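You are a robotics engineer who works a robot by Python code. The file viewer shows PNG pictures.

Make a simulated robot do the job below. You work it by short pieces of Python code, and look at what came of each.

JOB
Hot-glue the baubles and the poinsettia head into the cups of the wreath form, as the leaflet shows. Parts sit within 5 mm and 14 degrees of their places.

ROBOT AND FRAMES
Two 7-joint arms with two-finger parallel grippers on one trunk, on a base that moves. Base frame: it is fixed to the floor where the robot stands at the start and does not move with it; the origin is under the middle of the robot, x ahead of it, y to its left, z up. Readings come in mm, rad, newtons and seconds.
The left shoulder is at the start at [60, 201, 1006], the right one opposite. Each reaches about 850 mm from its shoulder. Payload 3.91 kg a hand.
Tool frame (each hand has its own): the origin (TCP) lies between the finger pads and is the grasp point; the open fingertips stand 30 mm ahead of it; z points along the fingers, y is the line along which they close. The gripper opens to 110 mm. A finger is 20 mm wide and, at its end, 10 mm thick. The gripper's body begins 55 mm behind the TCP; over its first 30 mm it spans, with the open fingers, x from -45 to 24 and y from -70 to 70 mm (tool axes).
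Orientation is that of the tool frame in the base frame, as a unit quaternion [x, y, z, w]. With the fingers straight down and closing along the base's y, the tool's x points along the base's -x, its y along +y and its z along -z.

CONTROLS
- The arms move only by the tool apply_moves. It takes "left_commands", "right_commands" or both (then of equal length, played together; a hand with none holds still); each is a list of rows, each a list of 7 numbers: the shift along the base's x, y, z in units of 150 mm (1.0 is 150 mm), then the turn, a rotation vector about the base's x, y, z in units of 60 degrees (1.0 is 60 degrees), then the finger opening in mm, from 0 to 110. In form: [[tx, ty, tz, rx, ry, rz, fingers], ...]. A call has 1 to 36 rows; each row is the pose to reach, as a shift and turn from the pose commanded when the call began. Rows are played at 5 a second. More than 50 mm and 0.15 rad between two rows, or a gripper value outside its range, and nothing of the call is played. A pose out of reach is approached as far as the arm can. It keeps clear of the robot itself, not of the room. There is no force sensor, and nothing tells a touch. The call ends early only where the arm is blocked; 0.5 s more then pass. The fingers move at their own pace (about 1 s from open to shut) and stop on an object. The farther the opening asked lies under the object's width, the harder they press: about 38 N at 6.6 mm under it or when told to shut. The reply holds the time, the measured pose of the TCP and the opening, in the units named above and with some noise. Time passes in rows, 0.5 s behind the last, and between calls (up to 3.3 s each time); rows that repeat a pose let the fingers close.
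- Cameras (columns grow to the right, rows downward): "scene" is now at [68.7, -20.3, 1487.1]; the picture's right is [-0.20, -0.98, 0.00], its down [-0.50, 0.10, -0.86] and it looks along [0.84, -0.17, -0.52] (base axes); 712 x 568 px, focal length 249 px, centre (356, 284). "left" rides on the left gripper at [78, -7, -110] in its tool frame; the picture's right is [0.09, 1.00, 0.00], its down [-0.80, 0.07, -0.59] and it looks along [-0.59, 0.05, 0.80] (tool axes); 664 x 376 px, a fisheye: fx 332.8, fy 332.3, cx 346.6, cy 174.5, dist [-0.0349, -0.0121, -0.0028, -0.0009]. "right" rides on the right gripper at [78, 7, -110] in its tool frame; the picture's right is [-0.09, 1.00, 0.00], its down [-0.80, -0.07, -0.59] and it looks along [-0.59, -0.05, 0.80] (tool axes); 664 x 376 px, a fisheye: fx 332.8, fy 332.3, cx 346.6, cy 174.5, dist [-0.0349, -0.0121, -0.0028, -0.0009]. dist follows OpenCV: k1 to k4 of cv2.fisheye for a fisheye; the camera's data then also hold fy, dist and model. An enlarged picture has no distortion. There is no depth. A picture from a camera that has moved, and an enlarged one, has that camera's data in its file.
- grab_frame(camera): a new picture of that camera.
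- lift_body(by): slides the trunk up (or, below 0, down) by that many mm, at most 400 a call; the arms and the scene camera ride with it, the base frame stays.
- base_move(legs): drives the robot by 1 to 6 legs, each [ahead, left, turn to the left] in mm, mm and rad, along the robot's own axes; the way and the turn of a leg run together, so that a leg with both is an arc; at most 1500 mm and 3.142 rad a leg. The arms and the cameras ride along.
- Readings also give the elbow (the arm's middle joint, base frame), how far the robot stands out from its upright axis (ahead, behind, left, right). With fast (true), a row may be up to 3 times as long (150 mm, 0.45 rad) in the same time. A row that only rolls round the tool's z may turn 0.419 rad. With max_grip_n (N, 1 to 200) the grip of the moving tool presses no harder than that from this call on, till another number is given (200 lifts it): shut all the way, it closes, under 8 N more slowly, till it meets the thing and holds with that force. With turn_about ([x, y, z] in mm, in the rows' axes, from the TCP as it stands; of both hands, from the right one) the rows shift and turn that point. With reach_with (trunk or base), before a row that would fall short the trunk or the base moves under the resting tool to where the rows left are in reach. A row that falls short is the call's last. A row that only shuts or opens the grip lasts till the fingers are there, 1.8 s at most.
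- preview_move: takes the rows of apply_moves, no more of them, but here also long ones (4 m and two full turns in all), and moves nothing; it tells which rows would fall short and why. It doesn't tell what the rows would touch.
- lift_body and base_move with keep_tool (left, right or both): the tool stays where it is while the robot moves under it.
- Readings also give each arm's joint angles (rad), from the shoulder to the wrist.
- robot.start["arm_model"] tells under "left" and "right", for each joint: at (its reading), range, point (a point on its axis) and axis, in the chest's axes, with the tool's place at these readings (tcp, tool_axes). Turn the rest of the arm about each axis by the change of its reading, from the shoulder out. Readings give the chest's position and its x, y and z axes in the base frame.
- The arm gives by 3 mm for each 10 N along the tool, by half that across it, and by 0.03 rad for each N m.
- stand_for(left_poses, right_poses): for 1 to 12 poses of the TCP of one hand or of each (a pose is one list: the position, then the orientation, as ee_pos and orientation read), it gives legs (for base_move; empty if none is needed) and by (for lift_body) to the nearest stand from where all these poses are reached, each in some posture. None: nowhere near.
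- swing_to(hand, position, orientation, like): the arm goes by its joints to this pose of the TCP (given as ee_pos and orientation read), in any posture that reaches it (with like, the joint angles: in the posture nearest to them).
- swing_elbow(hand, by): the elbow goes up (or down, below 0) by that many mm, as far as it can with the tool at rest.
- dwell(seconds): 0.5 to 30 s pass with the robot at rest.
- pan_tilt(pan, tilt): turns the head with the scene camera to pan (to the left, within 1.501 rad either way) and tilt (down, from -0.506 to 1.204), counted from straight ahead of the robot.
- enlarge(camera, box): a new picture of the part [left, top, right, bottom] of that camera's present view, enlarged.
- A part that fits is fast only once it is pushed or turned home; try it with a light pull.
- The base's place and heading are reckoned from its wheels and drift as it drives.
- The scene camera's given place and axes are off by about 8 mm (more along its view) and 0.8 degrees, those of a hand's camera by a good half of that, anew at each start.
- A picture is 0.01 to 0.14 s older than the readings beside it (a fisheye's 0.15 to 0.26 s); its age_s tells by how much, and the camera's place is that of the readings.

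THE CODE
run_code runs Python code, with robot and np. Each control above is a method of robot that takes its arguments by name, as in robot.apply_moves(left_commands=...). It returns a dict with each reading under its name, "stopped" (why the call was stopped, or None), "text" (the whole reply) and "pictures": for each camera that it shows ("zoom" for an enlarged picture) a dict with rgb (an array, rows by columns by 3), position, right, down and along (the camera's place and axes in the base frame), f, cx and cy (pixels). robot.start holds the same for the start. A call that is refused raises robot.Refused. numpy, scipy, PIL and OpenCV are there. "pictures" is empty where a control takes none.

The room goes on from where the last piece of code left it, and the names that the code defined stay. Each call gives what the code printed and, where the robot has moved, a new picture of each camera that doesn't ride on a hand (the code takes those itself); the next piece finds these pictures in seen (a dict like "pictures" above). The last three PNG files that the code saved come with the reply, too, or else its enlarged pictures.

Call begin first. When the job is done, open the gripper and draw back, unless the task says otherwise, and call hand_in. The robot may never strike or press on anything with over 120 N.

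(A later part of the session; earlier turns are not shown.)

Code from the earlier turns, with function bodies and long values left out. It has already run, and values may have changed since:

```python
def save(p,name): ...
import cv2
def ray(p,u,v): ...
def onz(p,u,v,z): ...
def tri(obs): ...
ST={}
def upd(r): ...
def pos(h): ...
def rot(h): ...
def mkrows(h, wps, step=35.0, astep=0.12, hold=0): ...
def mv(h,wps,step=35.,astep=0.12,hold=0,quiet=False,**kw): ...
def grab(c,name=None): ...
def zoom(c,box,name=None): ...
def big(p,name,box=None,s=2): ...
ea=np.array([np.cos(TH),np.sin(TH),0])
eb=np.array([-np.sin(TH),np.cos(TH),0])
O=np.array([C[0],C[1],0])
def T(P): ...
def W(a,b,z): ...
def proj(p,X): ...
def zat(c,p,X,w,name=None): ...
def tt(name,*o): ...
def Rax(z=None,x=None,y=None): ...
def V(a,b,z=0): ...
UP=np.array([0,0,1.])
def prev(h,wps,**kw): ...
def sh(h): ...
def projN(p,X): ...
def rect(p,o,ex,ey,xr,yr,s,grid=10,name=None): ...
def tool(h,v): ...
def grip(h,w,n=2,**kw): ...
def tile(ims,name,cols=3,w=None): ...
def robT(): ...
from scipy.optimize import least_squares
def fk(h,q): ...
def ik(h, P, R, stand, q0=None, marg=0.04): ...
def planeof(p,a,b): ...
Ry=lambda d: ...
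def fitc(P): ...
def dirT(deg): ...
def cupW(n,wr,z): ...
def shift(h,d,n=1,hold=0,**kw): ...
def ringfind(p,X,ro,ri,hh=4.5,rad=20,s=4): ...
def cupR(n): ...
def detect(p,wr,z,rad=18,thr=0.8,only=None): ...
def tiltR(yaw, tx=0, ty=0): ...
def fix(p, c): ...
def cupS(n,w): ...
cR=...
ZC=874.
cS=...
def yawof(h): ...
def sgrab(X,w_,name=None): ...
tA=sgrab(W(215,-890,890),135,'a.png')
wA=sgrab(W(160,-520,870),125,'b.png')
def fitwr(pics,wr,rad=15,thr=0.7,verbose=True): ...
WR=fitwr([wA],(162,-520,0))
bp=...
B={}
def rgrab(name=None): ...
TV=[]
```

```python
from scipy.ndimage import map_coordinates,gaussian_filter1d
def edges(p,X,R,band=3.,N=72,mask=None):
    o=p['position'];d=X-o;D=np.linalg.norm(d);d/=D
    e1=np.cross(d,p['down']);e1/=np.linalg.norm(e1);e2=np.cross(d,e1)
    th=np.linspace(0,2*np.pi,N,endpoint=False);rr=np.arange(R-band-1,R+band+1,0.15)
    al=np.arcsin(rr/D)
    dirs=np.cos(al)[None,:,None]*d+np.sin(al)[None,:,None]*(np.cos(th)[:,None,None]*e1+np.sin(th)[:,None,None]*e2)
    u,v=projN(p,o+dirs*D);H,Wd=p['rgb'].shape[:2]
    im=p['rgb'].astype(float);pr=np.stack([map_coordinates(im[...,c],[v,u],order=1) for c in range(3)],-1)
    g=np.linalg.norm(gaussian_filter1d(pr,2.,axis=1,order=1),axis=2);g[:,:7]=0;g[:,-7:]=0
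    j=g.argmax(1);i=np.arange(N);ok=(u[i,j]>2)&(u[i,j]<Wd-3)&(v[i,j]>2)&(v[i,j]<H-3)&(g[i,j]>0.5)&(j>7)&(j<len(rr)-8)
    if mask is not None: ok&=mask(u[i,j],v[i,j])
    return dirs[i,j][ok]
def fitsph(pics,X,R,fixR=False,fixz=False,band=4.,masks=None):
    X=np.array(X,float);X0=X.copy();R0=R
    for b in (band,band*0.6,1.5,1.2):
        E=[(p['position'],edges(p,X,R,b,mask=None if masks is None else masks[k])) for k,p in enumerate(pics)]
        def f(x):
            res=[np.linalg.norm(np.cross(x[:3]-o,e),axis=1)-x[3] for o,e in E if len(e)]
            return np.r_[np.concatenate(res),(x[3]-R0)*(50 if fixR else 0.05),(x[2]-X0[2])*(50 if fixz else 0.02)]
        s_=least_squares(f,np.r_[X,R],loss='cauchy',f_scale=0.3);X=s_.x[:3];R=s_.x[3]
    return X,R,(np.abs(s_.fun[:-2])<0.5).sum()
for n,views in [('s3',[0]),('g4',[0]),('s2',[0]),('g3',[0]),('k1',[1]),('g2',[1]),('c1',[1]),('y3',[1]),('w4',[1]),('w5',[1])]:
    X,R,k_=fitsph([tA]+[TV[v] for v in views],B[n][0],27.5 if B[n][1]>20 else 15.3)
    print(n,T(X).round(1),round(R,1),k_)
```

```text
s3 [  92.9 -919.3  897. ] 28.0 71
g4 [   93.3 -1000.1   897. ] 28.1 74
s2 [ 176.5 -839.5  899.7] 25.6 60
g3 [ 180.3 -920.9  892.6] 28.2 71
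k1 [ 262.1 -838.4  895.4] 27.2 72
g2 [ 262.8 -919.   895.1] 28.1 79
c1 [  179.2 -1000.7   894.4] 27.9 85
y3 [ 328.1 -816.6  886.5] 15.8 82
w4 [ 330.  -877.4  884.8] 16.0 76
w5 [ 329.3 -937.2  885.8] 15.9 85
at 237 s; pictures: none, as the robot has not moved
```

```python
c10,s10_=np.cos(np.radians(10)),np.sin(np.radians(10))
NT=np.array([s10_,c10,0]);UT=np.array([c10,-s10_,0]);ZT_=np.array([0,0,1.])
TIP=128*NT+43*UT
def boxpts(lo,hi,d=6):
    ax=[np.linspace(l,h,max(2,int(np.ceil((h-l)/d))+1)) for l,h in zip(lo,hi)]
    G=np.stack(np.meshgrid(*ax,indexing='ij'),-1).reshape(-1,3)
    return G[((np.abs(G-lo)<1e-6)|(np.abs(G-hi)<1e-6)).any(1)]
def cylpts(z0,z1,r_,d=10):
    return np.array([[r_*np.cos(t),r_*np.sin(t),z] for z in np.arange(z0,z1+1,d) for t in np.linspace(0,6.283,20,endpoint=False)])
gp=[boxpts(np.array([-165,-19,-16]),np.array([-58,19,16]),5),boxpts(np.array([-170,-129,-23]),np.array([-68,-105,23])),boxpts(np.array([-163,-105,-14]),np.array([-90,-18,14]),10)]
for t in np.linspace(0,1,8): gp.append(boxpts(np.array([-30-28*t,-10-9*t,-11-5*t]),np.array([-29.9-28*t,9+10*t,11+5*t]),4))
for u,r_ in [(-10,2.6),(-15,3.2),(-20,7.5),(-25,8),(-30,8.5)]: gp.append(np.array([[u,r_*np.cos(t),r_*np.sin(t)] for t in np.linspace(0,6.283,10)]))
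gp=np.vstack(gp); gunpts=TIP+gp[:,:1]*NT+gp[:,1:2]*UT+gp[:,2:]*ZT_
bodypts=np.vstack([boxpts(np.array([-45,-70,-125]),np.array([24,70,-55]),8),cylpts(-255,-125,52),boxpts(np.array([55,-30,-140]),np.array([105,30,-90]),10)])
LP=np.vstack([gunpts,bodypts,boxpts(np.array([-10,28,-55]),np.array([10,46,30]))])
def gunR(psi,beta,gam):
    b=np.radians(beta);g=np.radians(gam);d=dirT(-psi)
    z=d*np.cos(b)-UP*np.sin(b);n=-UP*np.cos(b)-d*np.sin(b);U=np.cross(n,z)
    n2=n*np.cos(g)-U*np.sin(g);U2=np.cross(n2,z)
    return Rax(z=z,y=n2*c10-U2*s10_)
ORDER=['L1','L4','L7','L10','L2','L5','L8','L6','L3','L9','S1','S3','S5','S7','S9','S2','S4','S6','S8','P']
def obst(done):
    o=[(cupW(n,WR,901),28) if n[0]=='L' else (cupW(n,WR,890),16) for n in done if n!='P']
    o+=[(W(WR[0],WR[1],881)+dirT(WR[2]+124-31*i)*74,13) for i in range(9)]
    return o
def TN(P): P=P-O; return np.stack([P@ea,P@eb,P[:,2]],-1)
def clear(P,done,tray=True):
    ob=obst(done)+([(B[n][0],B[n][1]) for n in B] if tray else [])
    c=min((np.linalg.norm(P-X,axis=1)-r_).min() for X,r_ in ob)
    Q=TN(P); # easel: panel from (b=-207,z=860) to (b=-60,z=1122), a from -10 to 420
    de=np.maximum.reduce([-( (Q[:,1]+207)*0.872-(Q[:,2]-860)*0.489),-10-Q[:,0],Q[:,2]-1125]).min()
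    return c,de
STAND=(-304.4,-582.8,1078.6)
qL=np.array([-0.3,0.1,-0.4,1.9,0.4,0.2,1.2])
for psi,beta,gam in [(45,15,8),(55,20,10),(65,25,10)]:
    print(psi,beta,gam)
    for i,n in enumerate(ORDER):
        R=gunR(psi,beta,gam);P=cupW(n,WR,877)-R.apply(TIP)
        c=clear(P+R.apply(LP),ORDER[:i]); e,q,el,wr_=ik('left',P,R,STAND,qL)
        print('  ',n,np.round(c),e,q,wr_) if (c[0]<8 or c[1]<40 or e>0.5 or q[3]>2.3) else None
```

```text
45 15 8
   L1 [ 21. 121.] 0.0 [ 0.76  0.53  0.53  2.38 -1.11 -0.7   1.14] [ -14. -314. 1058.]
   L10 [ 26. 245.] 0.0 [-0.29  0.67 -0.03  2.37 -0.45 -0.99  1.05] [ -13. -456. 1058.]
   S1 [-8. 82.] 0.0 [ 0.07  0.47 -0.43  2.32  1.81  1.12 -1.68] [ -10. -269. 1058.]
   S3 [-8. 74.] 0.1 [ 0.67  0.71  0.49  1.82 -1.63 -0.58  1.74] [ 134. -260. 1058.]
   S5 [  3. 181.] 0.0 [ 0.3   0.91  0.43  1.59 -1.29 -0.41  1.56] [ 209. -382. 1058.]
   S9 [  6. 284.] 0.0 [-0.44  0.74 -0.03  2.3  -0.29 -0.98  1.03] [  -8. -501. 1058.]
   S2 [-3. 61.] 0.1 [ 0.95  0.63  0.66  2.06 -1.62 -0.58  1.6 ] [  61. -244. 1058.]
   S4 [ -4. 118.] 0.0 [ 0.58  0.87  0.61  1.65 -1.64 -0.39  1.75] [ 189. -311. 1058.]
   S6 [  6. 244.] 0.0 [ 0.14  0.94  0.41  1.65 -0.84 -0.41  1.19] [ 190. -455. 1058.]
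   P [ 19. 183.] 0.0 [-0.06  0.54 -0.08  2.5  -0.75 -1.02  1.09] [ -40. -385. 1058.]
55 20 10
   L6 [  4. 214.] 0.0 [ 0.54  1.12  0.96  1.61 -0.29  0.09  0.18] [ 205. -413. 1073.]
   L3 [ 6. 96.] 0.0 [ 1.06  1.02  1.17  1.89 -0.13  0.25 -0.13] [ 122. -278. 1073.]
   S1 [-13.  89.] 0.0 [ 0.32  0.43 -0.07  2.23  1.54  0.89 -1.55] [  20. -270. 1073.]
   S3 [-10.  81.] 0.0 [ 0.97  1.01  1.08  1.71  0.06  0.36 -0.3 ] [ 164. -261. 1073.]
   S5 [  1. 188.] 0.0 [ 0.54  1.14  0.95  1.46 -0.07  0.23 -0.07] [ 240. -384. 1073.]
   S2 [-6. 67.] 0.0 [ 1.14  0.84  1.05  1.96  0.54  0.35 -0.76] [  91. -246. 1073.]
   S4 [-10. 125.] 0.0 [ 0.73  1.07  0.98  1.53  0.07  0.33 -0.25] [ 219. -312. 1073.]
   S6 [  5. 251.] 0.0 [ 0.4   1.15  0.89  1.52 -0.32  0.06  0.26] [ 221. -456. 1073.]
   P [ 17. 190.] 0.0 [ 0.52  0.6   0.61  2.4  -0.83 -0.55  0.91] [  -9. -386. 1073.]
65 25 10
   L6 [ -2. 225.] 0.0 [ 0.4   1.07  0.81  1.46  0.1   0.35 -0.18] [ 237. -419. 1085.]
   L3 [  6. 107.] 0.0 [ 0.86  0.86  0.92  1.78  0.29  0.47 -0.48] [ 154. -285. 1085.]
   S1 [-16. 100.] 0.0 [ 0.3   0.45 -0.02  2.13  1.28  0.85 -1.35] [  52. -276. 1085.]
   S3 [-11.  92.] 0.0 [ 0.69  0.84  0.69  1.59  0.5   0.63 -0.63] [ 196. -267. 1085.]
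   S5 [ -2. 199.] 0.0 [ 0.35  1.06  0.67  1.3   0.32  0.5  -0.35] [ 271. -390. 1085.]
   S2 [-10.  79.] 0.0 [ 0.64  0.61  0.43  1.86  0.92  0.72 -1.02] [ 122. -252. 1085.]
   S4 [-15. 137.] 0.0 [ 0.5   0.96  0.65  1.39  0.42  0.6  -0.49] [ 250. -318. 1085.]
   S6 [  5. 262.] 0.0 [ 0.28  1.12  0.76  1.37  0.09  0.33 -0.13] [ 252. -462. 1085.]
at 237 s; pictures: none, as the robot has not moved
```

```python
mv('right',[(W(60,-900,1080),tiltR(-180))])
ref=zoom('left',[420,20,664,158])
Rs=gunR(40,15,8)
wp=[(W(150,-380,1200),None),(W(150,-400,1080),Rs)]
r=prev('left',wp)
r=mv('left',wp,step=20,astep=0.07,hold=2)
print((rot('left')*Rs.inv()).as_rotvec())
now=zoom('left',[420,20,664,158]);tile([ref,now],'a.png',2,w=500)
upd(robot.pan_tilt(pan=0.0,tilt=0.9))
t1=sgrab(tool('left',TIP),100,'b.png');print(proj(t1,tool('left',TIP)))
```

```text
right t 239.1 T [  59.3 -899.2 1077.1] grip 109.5 elbowT [-235. -906. 1392.] j [0.546, 0.035, 0.438, 1.885, -0.386, 1.21, 0.023]
every row is in reach
Traceback (most recent call last):
  File "code53", line 7, in <module>
    r=mv('left',wp,step=20,astep=0.07,hold=2)
  File "code5", line 30, in mv
    assert len(rows)<=36,len(rows)
           ^^^^^^^^^^^^^
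AssertionError: 39
at 239 s; pictures: scene, 280_zoom.png
```

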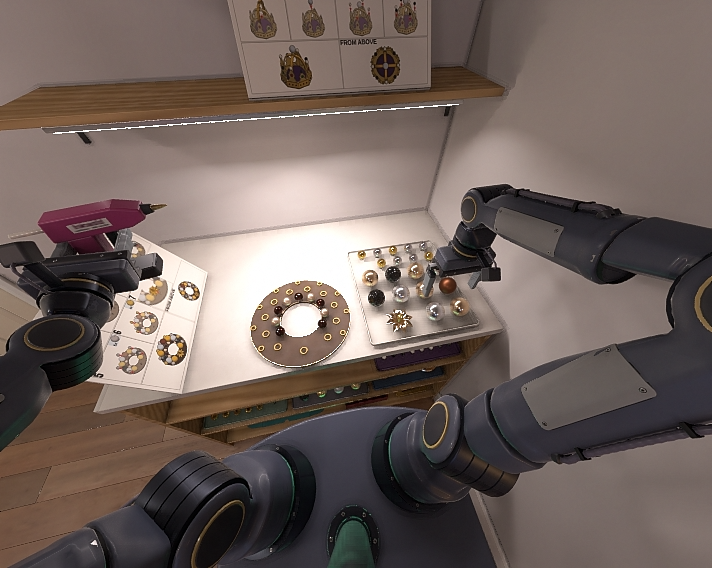

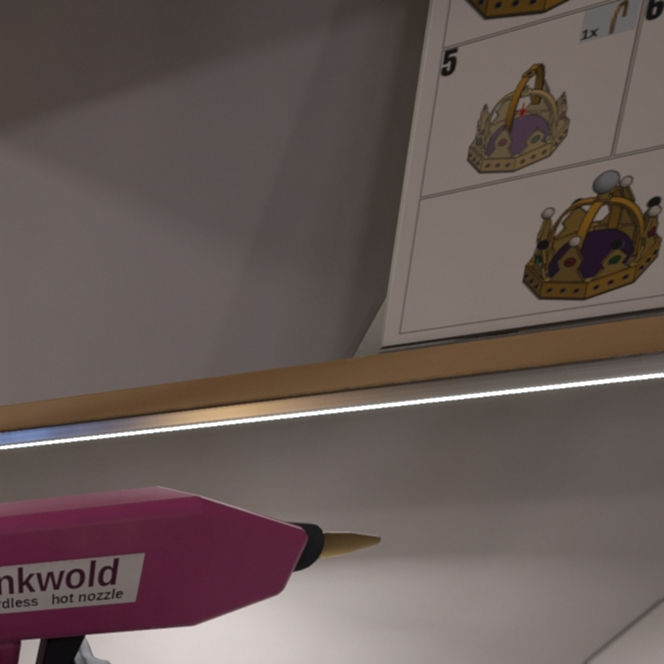

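```python
r=mv('left',wp[:1],step=20)
r=mv('left',wp[1:],step=20,astep=0.07,hold=2)
print((rot('left')*Rs.inv()).as_rotvec())
now=zoom('left',[420,20,664,158]);tile([ref,now],'a.png',2,w=500)
upd(robot.pan_tilt(pan=0.0,tilt=0.9))
t1=sgrab(tool('left',TIP),100,'b.png');print(proj(t1,tool('left',TIP)))
```

```text
left t 241.3 T [ 151.4 -379.  1199.6] grip 57.1 elbowT [-242. -269. 1396.] j [-0.737, 0.014, -0.361, 2.421, 0.656, -1.049, 2.217]
left t 247.5 T [ 149.4 -399.1 1080.3] grip 56.8 elbowT [-166. -298. 1396.] j [-0.356, 0.248, -0.773, 2.288, -1.351, -0.988, 1.756]
[-0.00232145 -0.00331833 -0.00190902]
[346.3472906  300.18520267]
at 249 s; pictures: scene, a.png, b.png
```

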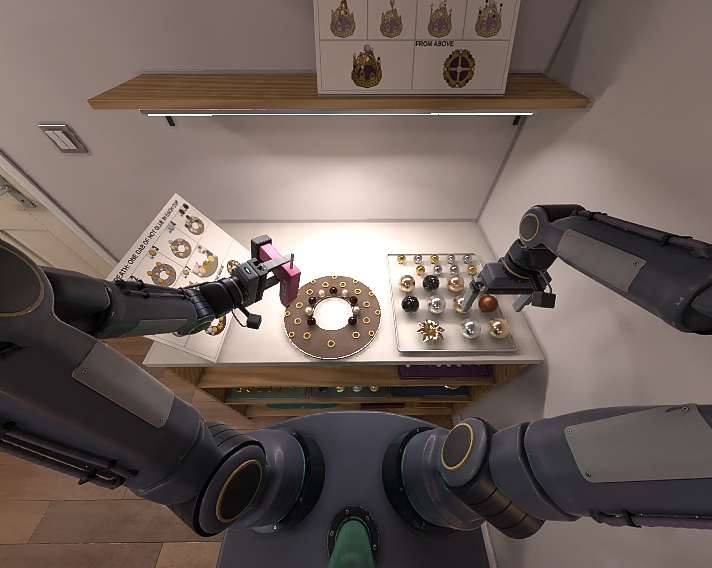

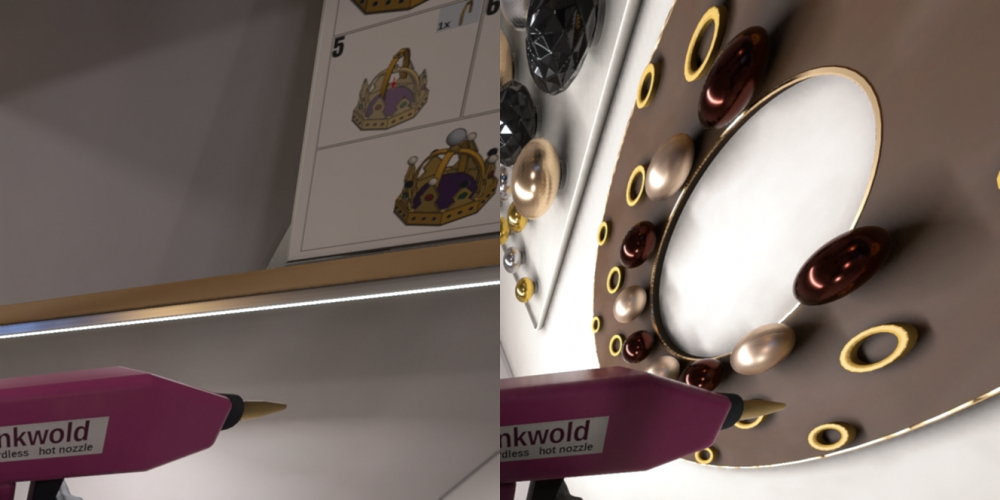

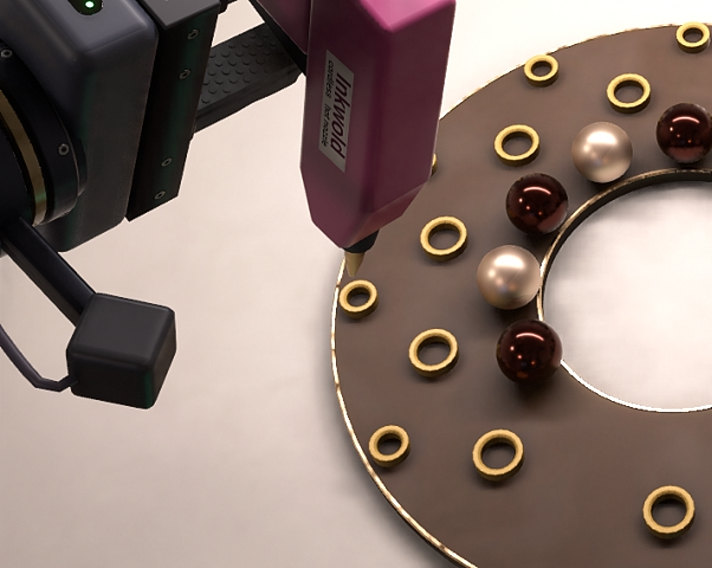

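```python
mv('right',[(W(140,-670,1000),tiltR(-90,0,-35))],hold=2)
TC=[];ims=[]
for tp,o_ in [((150,-500,940),(45,15,8)),((170,-510,925),(70,20,0)),((190,-480,935),(25,5,15))]:
    R=gunR(*o_); mv('left',[(W(*tp)-R.apply(TIP),R)],step=20,astep=0.08,hold=3)
    X=tool('left',TIP)
    a=sgrab(X,50); b=fix(zat('right',grab('right'),X,110),cR); c=grab('left')
    TC.append((pos('left'),rot('left'),a,b,c)); ims+=[a['rgb'][134:434,206:506],b['rgb'][182:482,182:482]]
tile([cv2.resize(i,None,fx=1.5,fy=1.5,interpolation=cv2.INTER_CUBIC) for i in ims[0::2]+ims[1::2]],'a.png',3)
print(b['rgb'].shape)
```

```text
right t 252.0 T [ 139.4 -670.3 1001.8] grip 109.5 elbowT [ -76. -966. 1313.] j [0.508, 0.599, 0.78, 1.848, -0.215, 0.803, -1.257]
left t 253.8 T [ 192.8 -510.9 1068. ] grip 57.1 elbowT [-110. -349. 1391.] j [-0.524, 0.475, -0.609, 2.192, -1.033, -0.913, 1.679]
left t 255.7 T [ 225.3 -534.  1045. ] grip 57.1 elbowT [ -49. -368. 1354.] j [-0.394, 0.686, -0.581, 1.805, -1.597, -1.134, 2.164]
left t 258.6 T [ 204.4 -476.8 1069.5] grip 57.1 elbowT [ -91. -376. 1383.] j [-0.576, 0.571, -0.614, 2.318, -0.428, -1.147, 1.243]
(664, 664, 3)
at 259 s; pictures: scene, a.png
```

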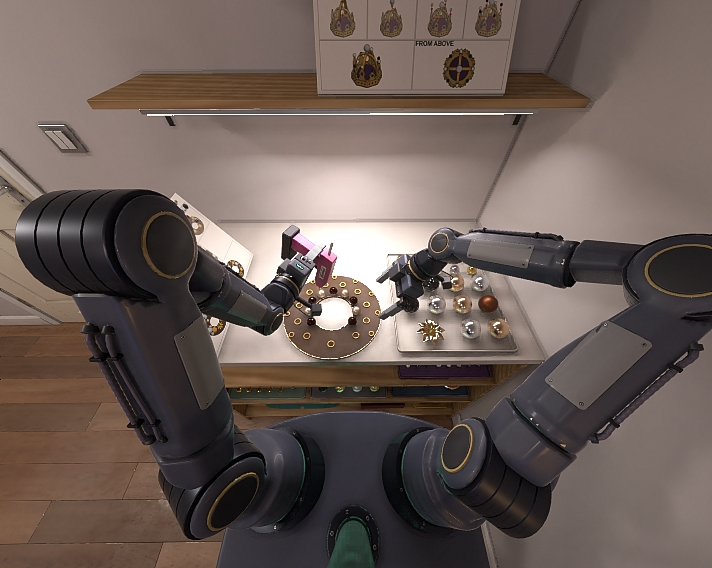

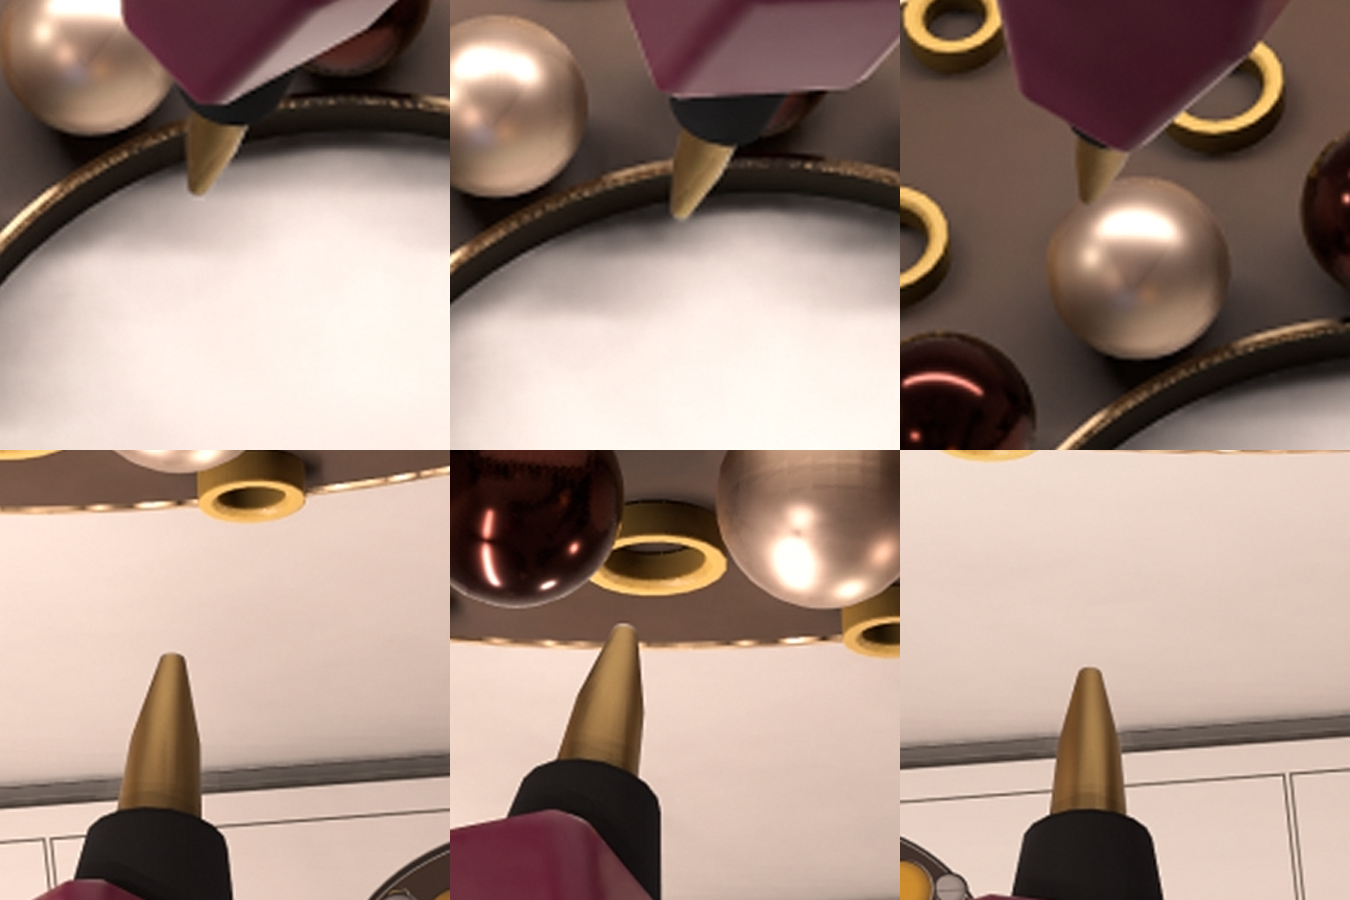

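```python
sp=[(198,189),(680-450,212),(1087-900,198)];rp=[(172,655-450),(624-450,626-450),(1090-900,669-450)]
obsT=[]
for (P_,R_,a,b,c),s_,r_ in zip(TC,sp,rp):
    oa=(a,206+s_[0]/1.5,134+s_[1]/1.5);ob=(b,182+r_[0]/1.5,182+r_[1]/1.5)
    X,e=tri([oa,ob]);print(R_.inv().apply(X-P_).round(1),e);obsT.append(R_.inv().apply(X-P_))
TIP0=TIP.copy();TIP=np.mean(obsT,0);print(TIP0,TIP)
cL=cR*np.array([0,0,1,0,0,0])
for it in range(3):
    obsL=[(c,{k:v[0] for k,v in detect(fix(c,cL),WR,ZC,rad=12 if it==0 else 6,thr=0.72).items()}) for _,_,_,_,c in TC]
    def f(x):
        res=[]
        for p,d in obsL:
            q=fix(p,x)
            for n,uv in d.items(): res+=list(proj(q,cupW(n,WR,ZC))-uv)
        return np.r_[res,x[:3]/10,x[3:6]/0.03]
    s_=least_squares(f,cL,loss='soft_l1',x_scale=[1,1,1,.003,.003,.003]); cL=s_.x
print(cL[:3].round(2),np.degrees(cL[3:]).round(2),'rms',np.sqrt(np.mean(s_.fun[:-6]**2)).round(2),len(s_.fun))
q=fix(TC[-1][4],cL);print('tip in left cam',proj(q,TC[-1][0]+TC[-1][1].apply(TIP)))
NB=[560,35,664,115]
lz=fix(zoom('left',NB,'a.png'),cL);print(proj(lz,tool('left',TIP)))
```

```text
[ 58.1 114.6   5.3] [0.5, 0.5]
[ 58.8 114.2   6.5] [0.6, 0.6]
[ 59.8 114.3   6.9] [0.6, 0.6]
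[ 64.57370012 118.58852075   0.        ] [ 58.89753409 114.36586937   6.2078585 ]
[-1.69  4.02  8.88] [ 1.13 -0.69 -0.53] rms 0.88 32
tip in left cam [621.85534446  75.1220413 ]
[347.07340245 585.95800093]
at 259 s; pictures: a.png
```

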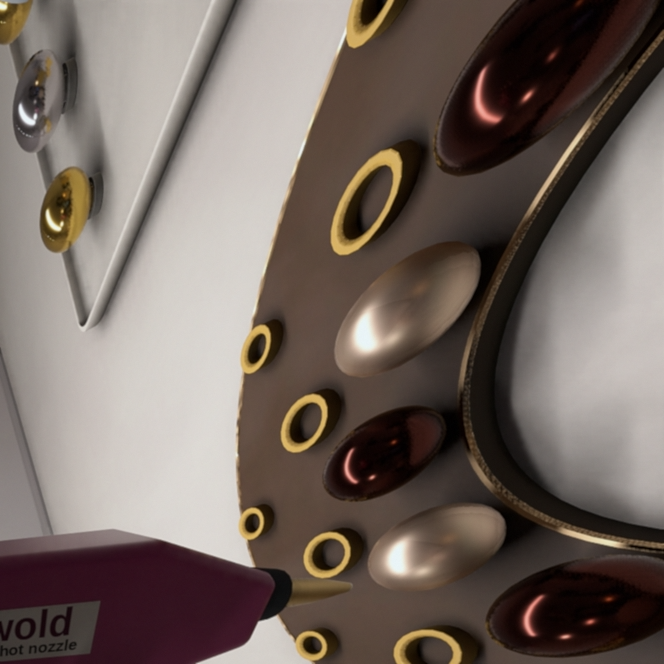

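```python
gunpts=gunpts-TIP0+TIP; LP=np.vstack([gunpts,bodypts,boxpts(np.array([-10,28,-55]),np.array([10,46,30]))])
LPARK=(W(130,-310,1060),gunR(20,10,8))
print('park clearance',clear(LPARK[0]+LPARK[1].apply(LP),[]),ik('left',*LPARK,STAND))
for n in B:
    big_=B[n][1]>20
    X=onz(tA,*bp[n][:2],895 if big_ else 885.3)
    X,R,k_=fitsph([tA],X,(27.3 if n[0]=='k' else 28) if big_ else 16,fixR=True,fixz=True,band=2.5); B[n]=[X,R]; print(n,T(X).round(1),k_,end='; ')
print()
r=mv('left',[(W(170,-400,1090),LPARK[1]),LPARK],step=25,astep=0.1)
r=mv('right',[(B['g1'][0]+UP*100,tiltR(-180),68)],hold=2)
p=rgrab('a.png')
X,R,k_=fitsph([p],B['g1'][0],28,fixR=True,fixz=True,band=3);print(T(X).round(1),k_)
X,R,k_=fitsph([p,tA],B['g1'][0],28,band=3);print(T(X).round(1),R,k_)
```

```text
park clearance (np.float64(123.22020858135781), np.float64(80.63163298670572)) (0.0, array([-0.24,  0.3 , -0.92,  2.41, -1.08, -1.19,  1.53]), array([-149., -292., 1390.]), array([ -60., -241., 1096.]))
g1 [ 261.8 -757.7  895. ] 58; k1 [ 262.3 -838.6  895. ] 54; g2 [ 262.9 -919.1  895. ] 56; s1 [  263.4 -1000.    895. ] 53; k2 [ 177.4 -758.3  895. ] 48; s2 [ 177.9 -839.   895. ] 50; g3 [ 178.7 -919.7  895. ] 52; c1 [  178.8 -1000.4   895. ] 62; s3 [  93.9 -920.4  895. ] 56; g4 [   94.2 -1001.3   895. ] 55; y1 [ 384.7 -756.4  885.3] 49; w1 [ 385.1 -816.6  885.3] 53; y2 [ 385.4 -876.8  885.3] 51; w2 [ 385.8 -937.1  885.3] 54; w3 [ 386.3 -997.3  885.3] 56; y3 [ 329.1 -817.   885.3] 68; w4 [ 329.5 -877.2  885.3] 58; w5 [ 329.9 -937.6  885.3] 62; y4 [ 330.1 -997.7  885.3] 65; 
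left t 260.8 T [ 127.7 -310.3 1061.2] grip 57.1 elbowT [-160. -286. 1389.] j [-0.187, 0.264, -0.871, 2.423, -1.096, -1.164, 1.52]
right t 264.4 T [ 261.  -758.   995.7] grip 68.2 elbowT [ -16. -844. 1322.] j [-0.103, 0.747, 0.045, 1.295, -0.405, 1.183, 0.312]
[ 260.7 -758.4  895. ] 19
[ 263.3 -758.2  893.1] 28.149575702596724 78
at 264 s; pictures: scene, a.png
```

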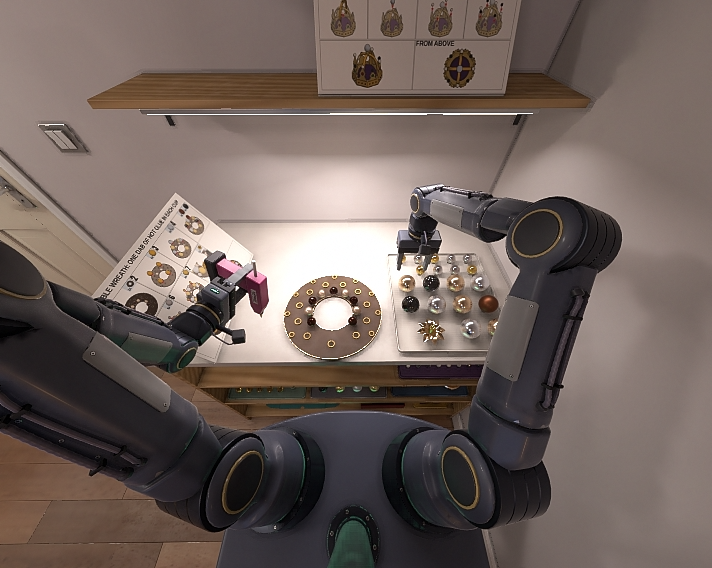

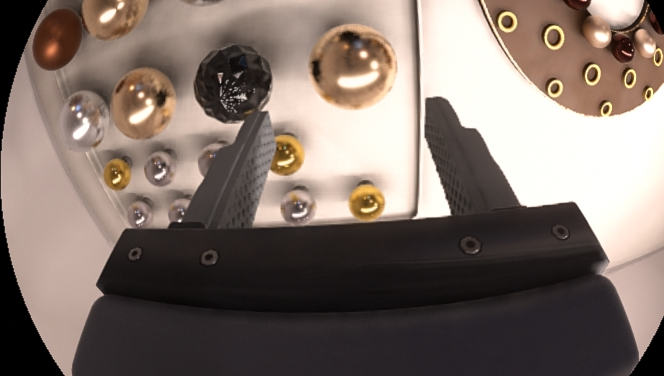

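```python
def settle(h,P,tol=0.5,n=3,mask=(1,1,1),pt=(0,0,0)):
    for i in range(n):
        e=(P-tool(h,pt))*np.array(mask)
        if np.linalg.norm(e)<tol: break
        shift(h,e,1,0)
    return P-tool(h,pt)
zA=fix(zat('right',p,B['g1'][0],130),cR)
X,R,k_=fitsph([zA,tA],B['g1'][0],28,band=3);print(T(X).round(1),R,k_)
Xb=W(262.5,-758,894)
r=mv('right',[(Xb+UP*60,tiltR(-180))],step=20); print(settle('right',Xb+UP*60))
shift('right',-UP*37,3,1); sh('right')
print(grip('right',0,1,max_grip_n=15)); sh('right')
zB=fix(zoom('right',[250,40,450,240]),cR)
r=mv('right',[(pos('right')+UP*100,None)],step=20,hold=1)
zC=fix(zoom('right',[250,40,450,240]),cR)
tile([zA,zB,zC],'a.png',3,w=440)
zD=sgrab(tool('right',(0,0,23)),80,'b.png')
X,R,k_=fitsph([zC,zD],tool('right',(0,0,23)),28,band=3);print('in hand',rot('right').inv().apply(X-pos('right')).round(1),R,k_)
```

```text
[ 258.3 -755.4  901.4] 26.664318178385297 61
right t 265.5 T [ 263.5 -757.   953.9] grip 68.2 elbowT [-1.000e+00 -8.450e+02  1.306e+03] j [-0.084, 0.805, 0.033, 1.333, -0.421, 1.075, 0.316]
[ 0.43543467 -0.43818354 -0.6       ]
right t 268.2 T [ 264.1 -758.3  918.8] grip 68.2 elbowT [  10. -848. 1292.] j [-0.054, 0.857, 0.038, 1.353, -0.447, 1.002, 0.33]
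54.6
right t 269.5 T [ 262.9 -758.5  918.1] grip 54.6 elbowT [  14. -847. 1292.] j [-0.061, 0.859, 0.033, 1.351, -0.45, 1.009, 0.335]
right t 271.0 T [ 264.4 -758.2 1018.4] grip 54.6 elbowT [ -20. -846. 1327.] j [-0.117, 0.724, 0.056, 1.255, -0.408, 1.246, 0.302]
in hand [ 6.  -0.6 16.7] 27.19243134778248 81
at 271 s; pictures: scene, a.png, b.png
```

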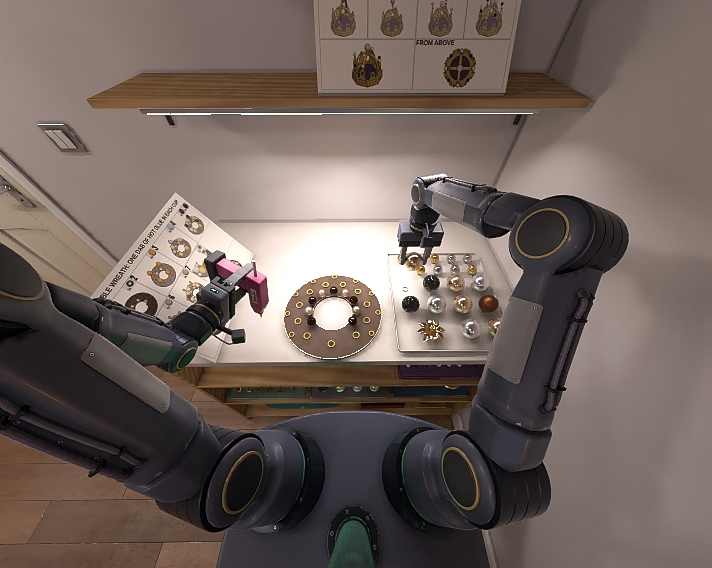

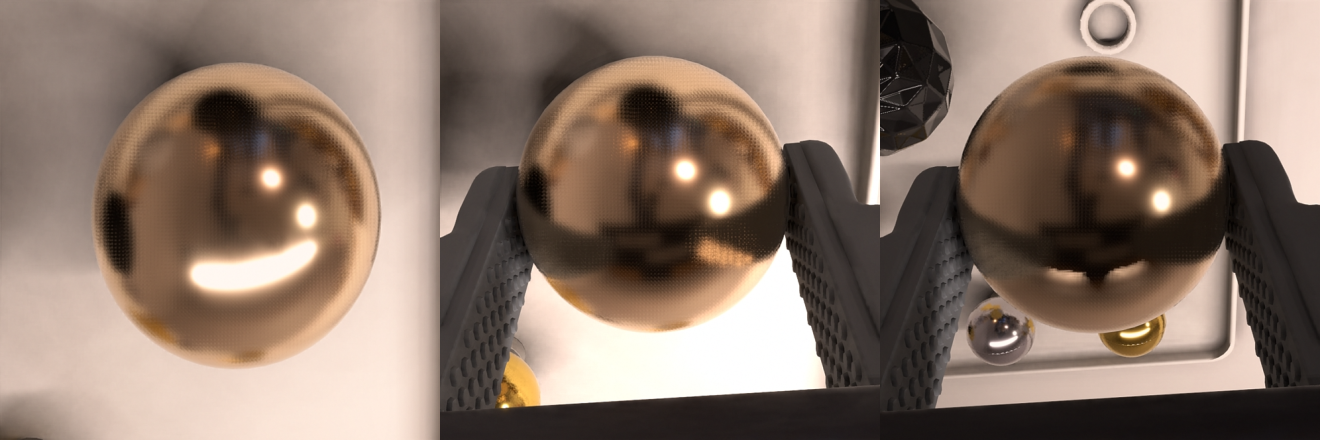

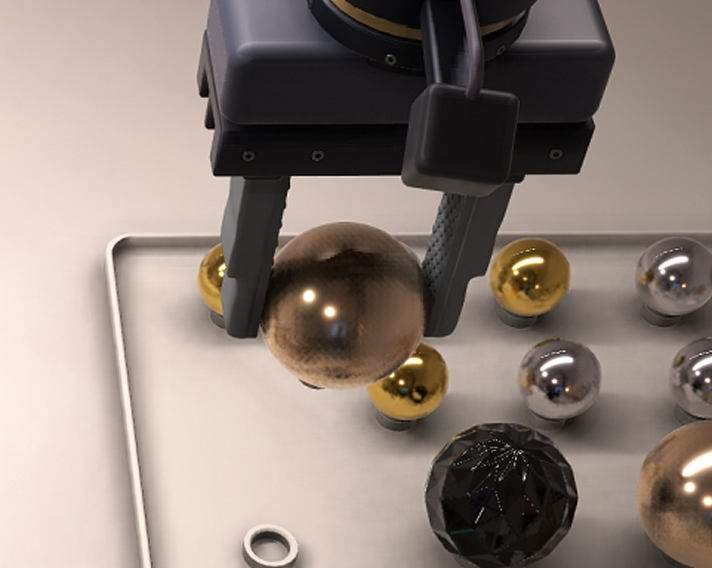

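```python
Rv=Rax(z=V(0,0.87,-0.5),x=-ea)
r=mv('right',[(W(150,-640,1120),Rv)],hold=2)
zE=sgrab(tool('right',(0,0,23)),70,'a.png')
PE,RE=pos('right'),rot('right')
_=rect(zE,PE,RE.apply([0,1,0]),-RE.apply([0,0,1]),(-50,50),(-70,20),7,grid=5,name='b.png')
zC2=fix(zoom('right',[250,40,450,240]),cR)
for R0 in (27.5,28):
  X,R,k_=fitsph([zC2,zE],tool('right',(0,0,23)),R0,band=3);print('in hand',rot('right').inv().apply(X-pos('right')).round(1),R,k_)
```

```text
right t 273.5 T [ 148.2 -640.5 1119.8] grip 54.6 elbowT [-110. -940. 1349.] j [0.387, 0.435, 0.562, 1.754, 0.569, 0.993, -0.187]
in hand [ 2.5 -0.8 19.4] 27.621691341749305 78
in hand [ 2.5 -0.8 19.3] 27.596143674087003 75
at 274 s; pictures: scene, a.png, b.png
```

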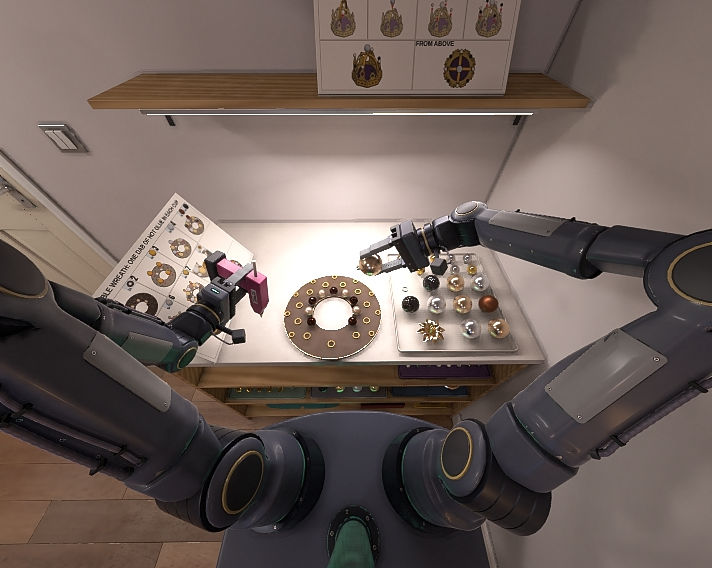

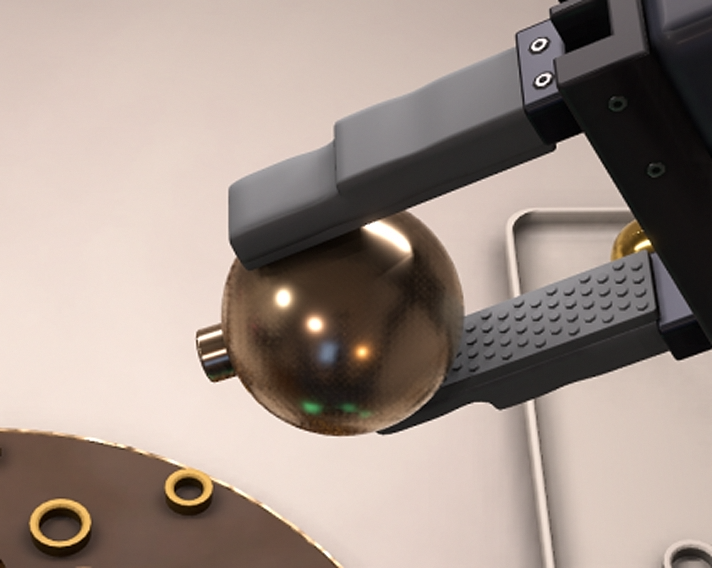

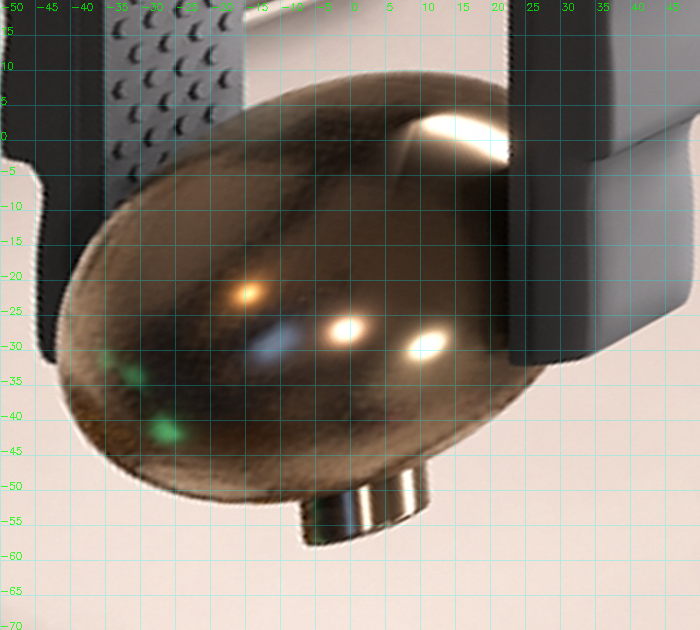

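```python
mv('right',[(W(170,-600,1030),tiltR(-180))])
CAL2=[]
for P_,o_ in [((200,-560,1000),(-180,0,0)),((150,-500,985),(-150,0,0)),((190,-520,1000),(-100,0,0)),((130,-600,970),(-90,10,10)),((180,-560,1040),(-135,0,15)),((260,-520,975),(-180,0,10)),((180,-520,985),(-220,-12,0)),((170,-580,1000),(-265,0,0)),((120,-560,970),(-240,10,10)),((130,-560,975),(-180,0,-10))]:
    wp=[(W(*P_),tiltR(*o_))]
    rows,_=mkrows('right',wp,1e3,1.); t=robot.preview_move(right_commands=rows)['text']
    if 'every row' not in t: print('skip',P_,t[:100]); continue
    mv('right',wp,hold=3,quiet=True)
    p=grab('right'); z=zoom('right',[130,0,530,226]); CAL2.append((p,z,pos('right'),rot('right')))
    print(P_,o_,np.abs(p['position']-z['position']).max().round(2),np.abs(p['along']-z['along']).max().round(4),list(detect(fix(p,cR),WR,ZC,rad=6,thr=0.72)))
tile([c[1] for c in CAL2],'a.png',4,w=330)
p=rgrab();zz=fix(zat('right',p,cupW('L10',WR,ZC),60,'b.png'),cR)
```

```text
right t 275.8 T [ 171.2 -600.7 1029.3] grip 54.6 elbowT [ -49. -793. 1355.] j [-0.431, 0.686, 0.112, 1.494, -0.41, 1.173, 0.724]
(200, -560, 1000) (-180, 0, 0) 0.0 0.0 ['L3', 'L4', 'L8', 'S2', 'S3', 'S4', 'S5', 'S7', 'S8']
(150, -500, 985) (-150, 0, 0) 0.0 0.0 ['L1', 'L2', 'L5', 'L7', 'L8', 'S1', 'S2', 'S4', 'S6', 'S7', 'S8']
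(190, -520, 1000) (-100, 0, 0) 0.0 0.0 ['P', 'L1', 'L6', 'S1', 'S3', 'S5', 'S6']
(130, -600, 970) (-90, 10, 10) 0.0 0.0 ['L6', 'L7', 'L8', 'L10', 'S5', 'S6', 'S7', 'S8', 'S9']
(180, -560, 1040) (-135, 0, 15) 0.0 0.0 ['P', 'L1', 'L2', 'L5', 'L8', 'S1', 'S2', 'S7', 'S8']
(260, -520, 975) (-180, 0, 10) 0.0 0.0 ['L4', 'L7', 'L8', 'S3', 'S4', 'S7']
(180, -520, 985) (-220, -12, 0) 0.0 0.0 ['L4', 'L7', 'L9', 'L10', 'S4', 'S6', 'S8', 'S9']
(170, -580, 1000) (-265, 0, 0) 0.0 0.0 ['L6', 'L7', 'L10', 'S6', 'S9']
(120, -560, 970) (-240, 10, 10) 0.0 0.0 ['L4', 'L5', 'L6', 'S4', 'S5']
(130, -560, 975) (-180, 0, -10) 0.0 0.0 ['L2', 'L3', 'L4', 'L6', 'L9', 'S2', 'S3', 'S5', 'S6', 'S8']
at 295 s; pictures: scene, a.png, b.png
```

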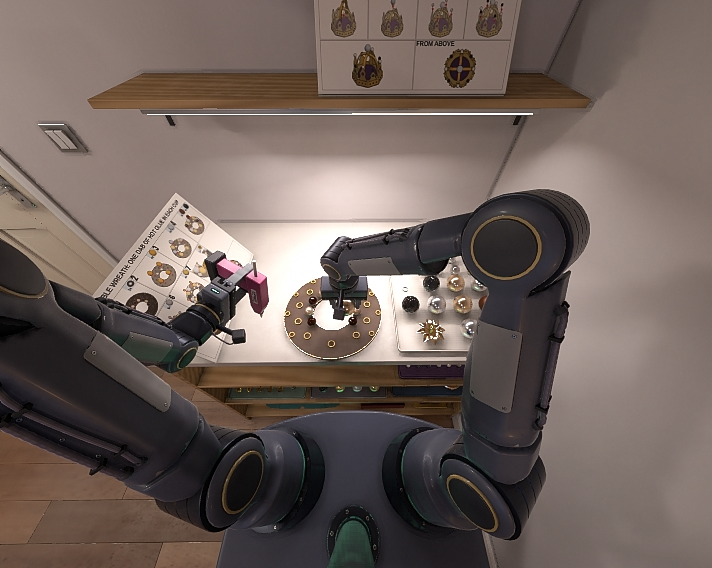

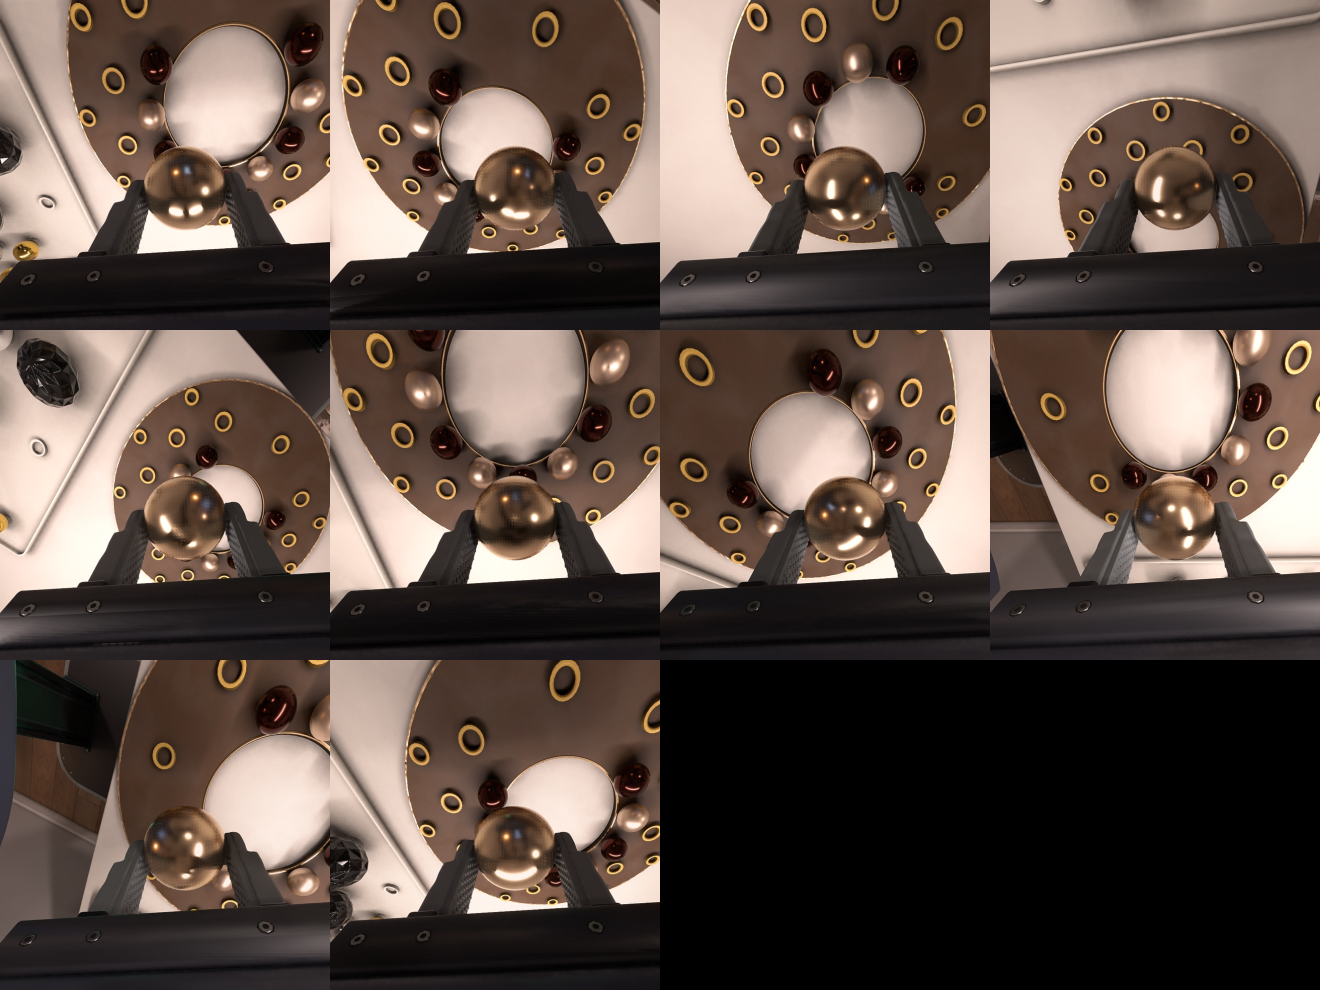

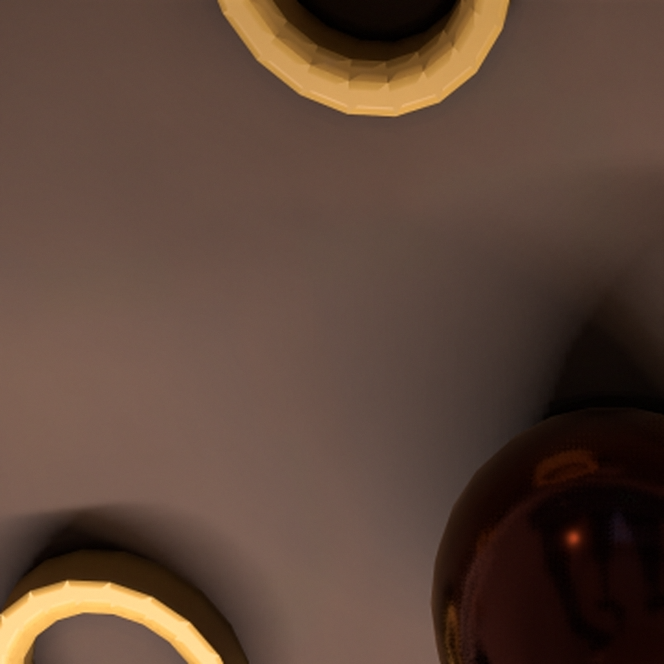

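```python
p=rgrab();ims=[]
for n in ('L9','S8','L2','S2'):
    X=cupW(n,WR,ZC);zz=fix(zat('right',p,X,70),cR)
    Q,sc=ringfind(zz,X,*cupR(n),rad=5,s=8);print(n,T(Q).round(2),T(X).round(2),round(sc,2),(T(X)-T(zz['position'])).round())
    ims.append(rect(zz,Q,-eb,ea,(-15,15),(-15,15),15,grid=5))
tile(ims,'a.png',2)
```

```text
L9 [ 132.49 -618.44  874.  ] [ 134.18 -621.09  874.  ] 0.89 [  89.  -70. -191.]
S8 [ 159.76 -654.52  874.  ] [ 161.91 -657.03  874.  ] 0.89 [ 117. -106. -191.]
L2 [ 132.33 -409.79  874.  ] [ 131.89 -413.99  874.  ] 0.87 [  87.  137. -191.]
S2 [ 159.9  -372.95  874.  ] [ 158.81 -377.43  874.  ] 0.86 [ 114.  173. -191.]
at 295 s; pictures: a.png
```

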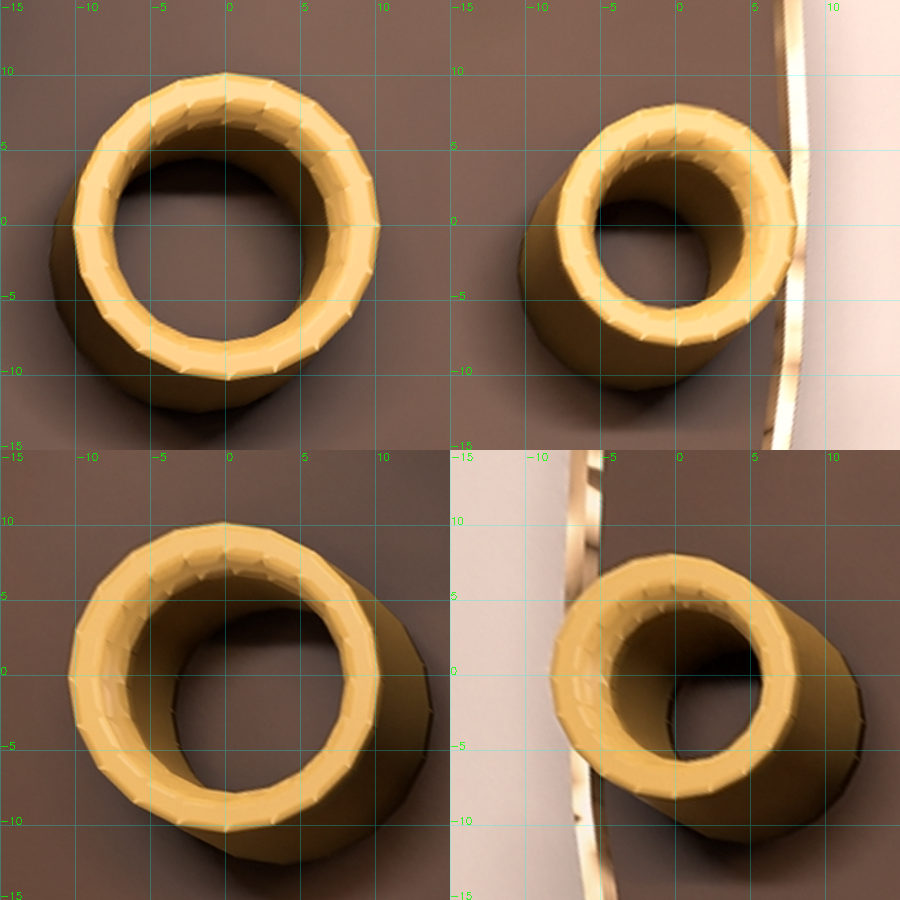

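```python
def cupR(n): return (8.1,5.3) if n[0]=='S' else (10.2,7.5)
WR=fitwr([fix(c[1],cR) for c in CAL2],WR,rad=7,thr=0.8)
def cupM(n,m):
    if n=='P': r_,t=m[3],180
    elif n[0]=='L': r_,t=m[3],m[5]*(5.5-int(n[1:]))
    else: r_,t=m[4],m[5]*(5-int(n[1:]))
    return W(m[0],m[1],m[7] if n[0]=='S' else m[6])+dirT(t+m[2])*r_
m=np.r_[WR,109.2,140,31,874,874]
ob2=[(c[1],{k:v[0] for k,v in detect(fix(c[1],cR),WR,ZC,rad=4,thr=0.83).items()}) for c in CAL2]
print([len(d) for p,d in ob2])
def f(x):
    res=[]
    for i,(p,d) in enumerate(ob2):
        q=fix(fix(p,x[:6]),x[14+6*i:20+6*i])
        for n,uv in d.items():
            X=cupM(n,x[6:14]); res+=list((onz(q,*uv,X[2])-X)[:2]/0.15)
    nz=x[14:].reshape(-1,6)
    return np.r_[res,x[:3]/10,x[3:6]/0.03,(nz[:,:3]/0.3).ravel(),(nz[:,3:]/0.0015).ravel()]
x0=np.r_[cR,m,np.zeros(6*len(ob2))]
s_=least_squares(f,x0,loss='soft_l1',x_scale=np.r_[[1,1,1,.003,.003,.003],np.ones(8),np.tile([.3,.3,.3,.001,.001,.001],len(ob2))])
x=s_.x;nres=2*sum(len(d) for p,d in ob2)
print('old',cR[:3].round(2),np.degrees(cR[3:]).round(2));print('new',x[:3].round(2),np.degrees(x[3:6]).round(2),x[6:14].round(2),'rms mm',0.15*np.sqrt(np.mean(s_.fun[:nres]**2)))
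sd=np.sqrt(np.diag(np.linalg.inv(s_.jac.T@s_.jac)));print('sd',sd[:3].round(2),np.degrees(sd[3:6]).round(2),sd[6:14].round(2))
nz=x[14:].reshape(-1,6);print(nz[:,:3].std(0).round(2),nz[:,3:].std(0).round(4))
for p,d in ob2:
    q=fix(p,x[:6]); e=np.array([T(onz(q,*uv,cupM(n,x[6:14])[2]))-T(cupM(n,x[6:14])) for n,uv in d.items()]); print(len(d),e.mean(0)[:2].round(2),e.std(0)[:2].round(2))
```

```text
wreath [ 1.6699e+02 -5.1617e+02  2.2000e-01] n 88 rms 0.98
[8, 13, 11, 8, 12, 9, 10, 7, 1, 9]
old [ 1.63  2.55 11.07] [-0.59 -0.79  0.67]
new [ 1.01  1.26 11.64] [-0.7  -0.62  0.15] [ 1.6670e+02 -5.1670e+02  7.3000e-01  1.0985e+02  1.4080e+02  3.1000e+01
  8.7214e+02  8.7197e+02] rms mm 0.05331881022564849
sd [0.3  0.63 1.06] [0.05 0.11 0.15] [0.25 0.24 0.17 0.4  0.52 0.01 1.14 1.15]
[0.5  0.21 0.56] [0.0009 0.0013 0.0012]
8 [-0.06  0.06] [0.18 0.09]
13 [-0.82  0.5 ] [0.21 0.15]
11 [ 0.29 -0.07] [0.29 0.33]
8 [0.37 0.67] [0.25 0.16]
12 [ 0.94 -1.12] [0.28 0.45]
9 [ 0.47 -0.44] [0.09 0.17]
10 [-0.05  0.44] [0.27 0.23]
7 [ 0.51 -0.45] [0.45 0.25]
1 [-0.38  0.13] [0. 0.]
9 [0.46 1.84] [0.38 0.29]
at 295 s; pictures: none, as the robot has not moved
```

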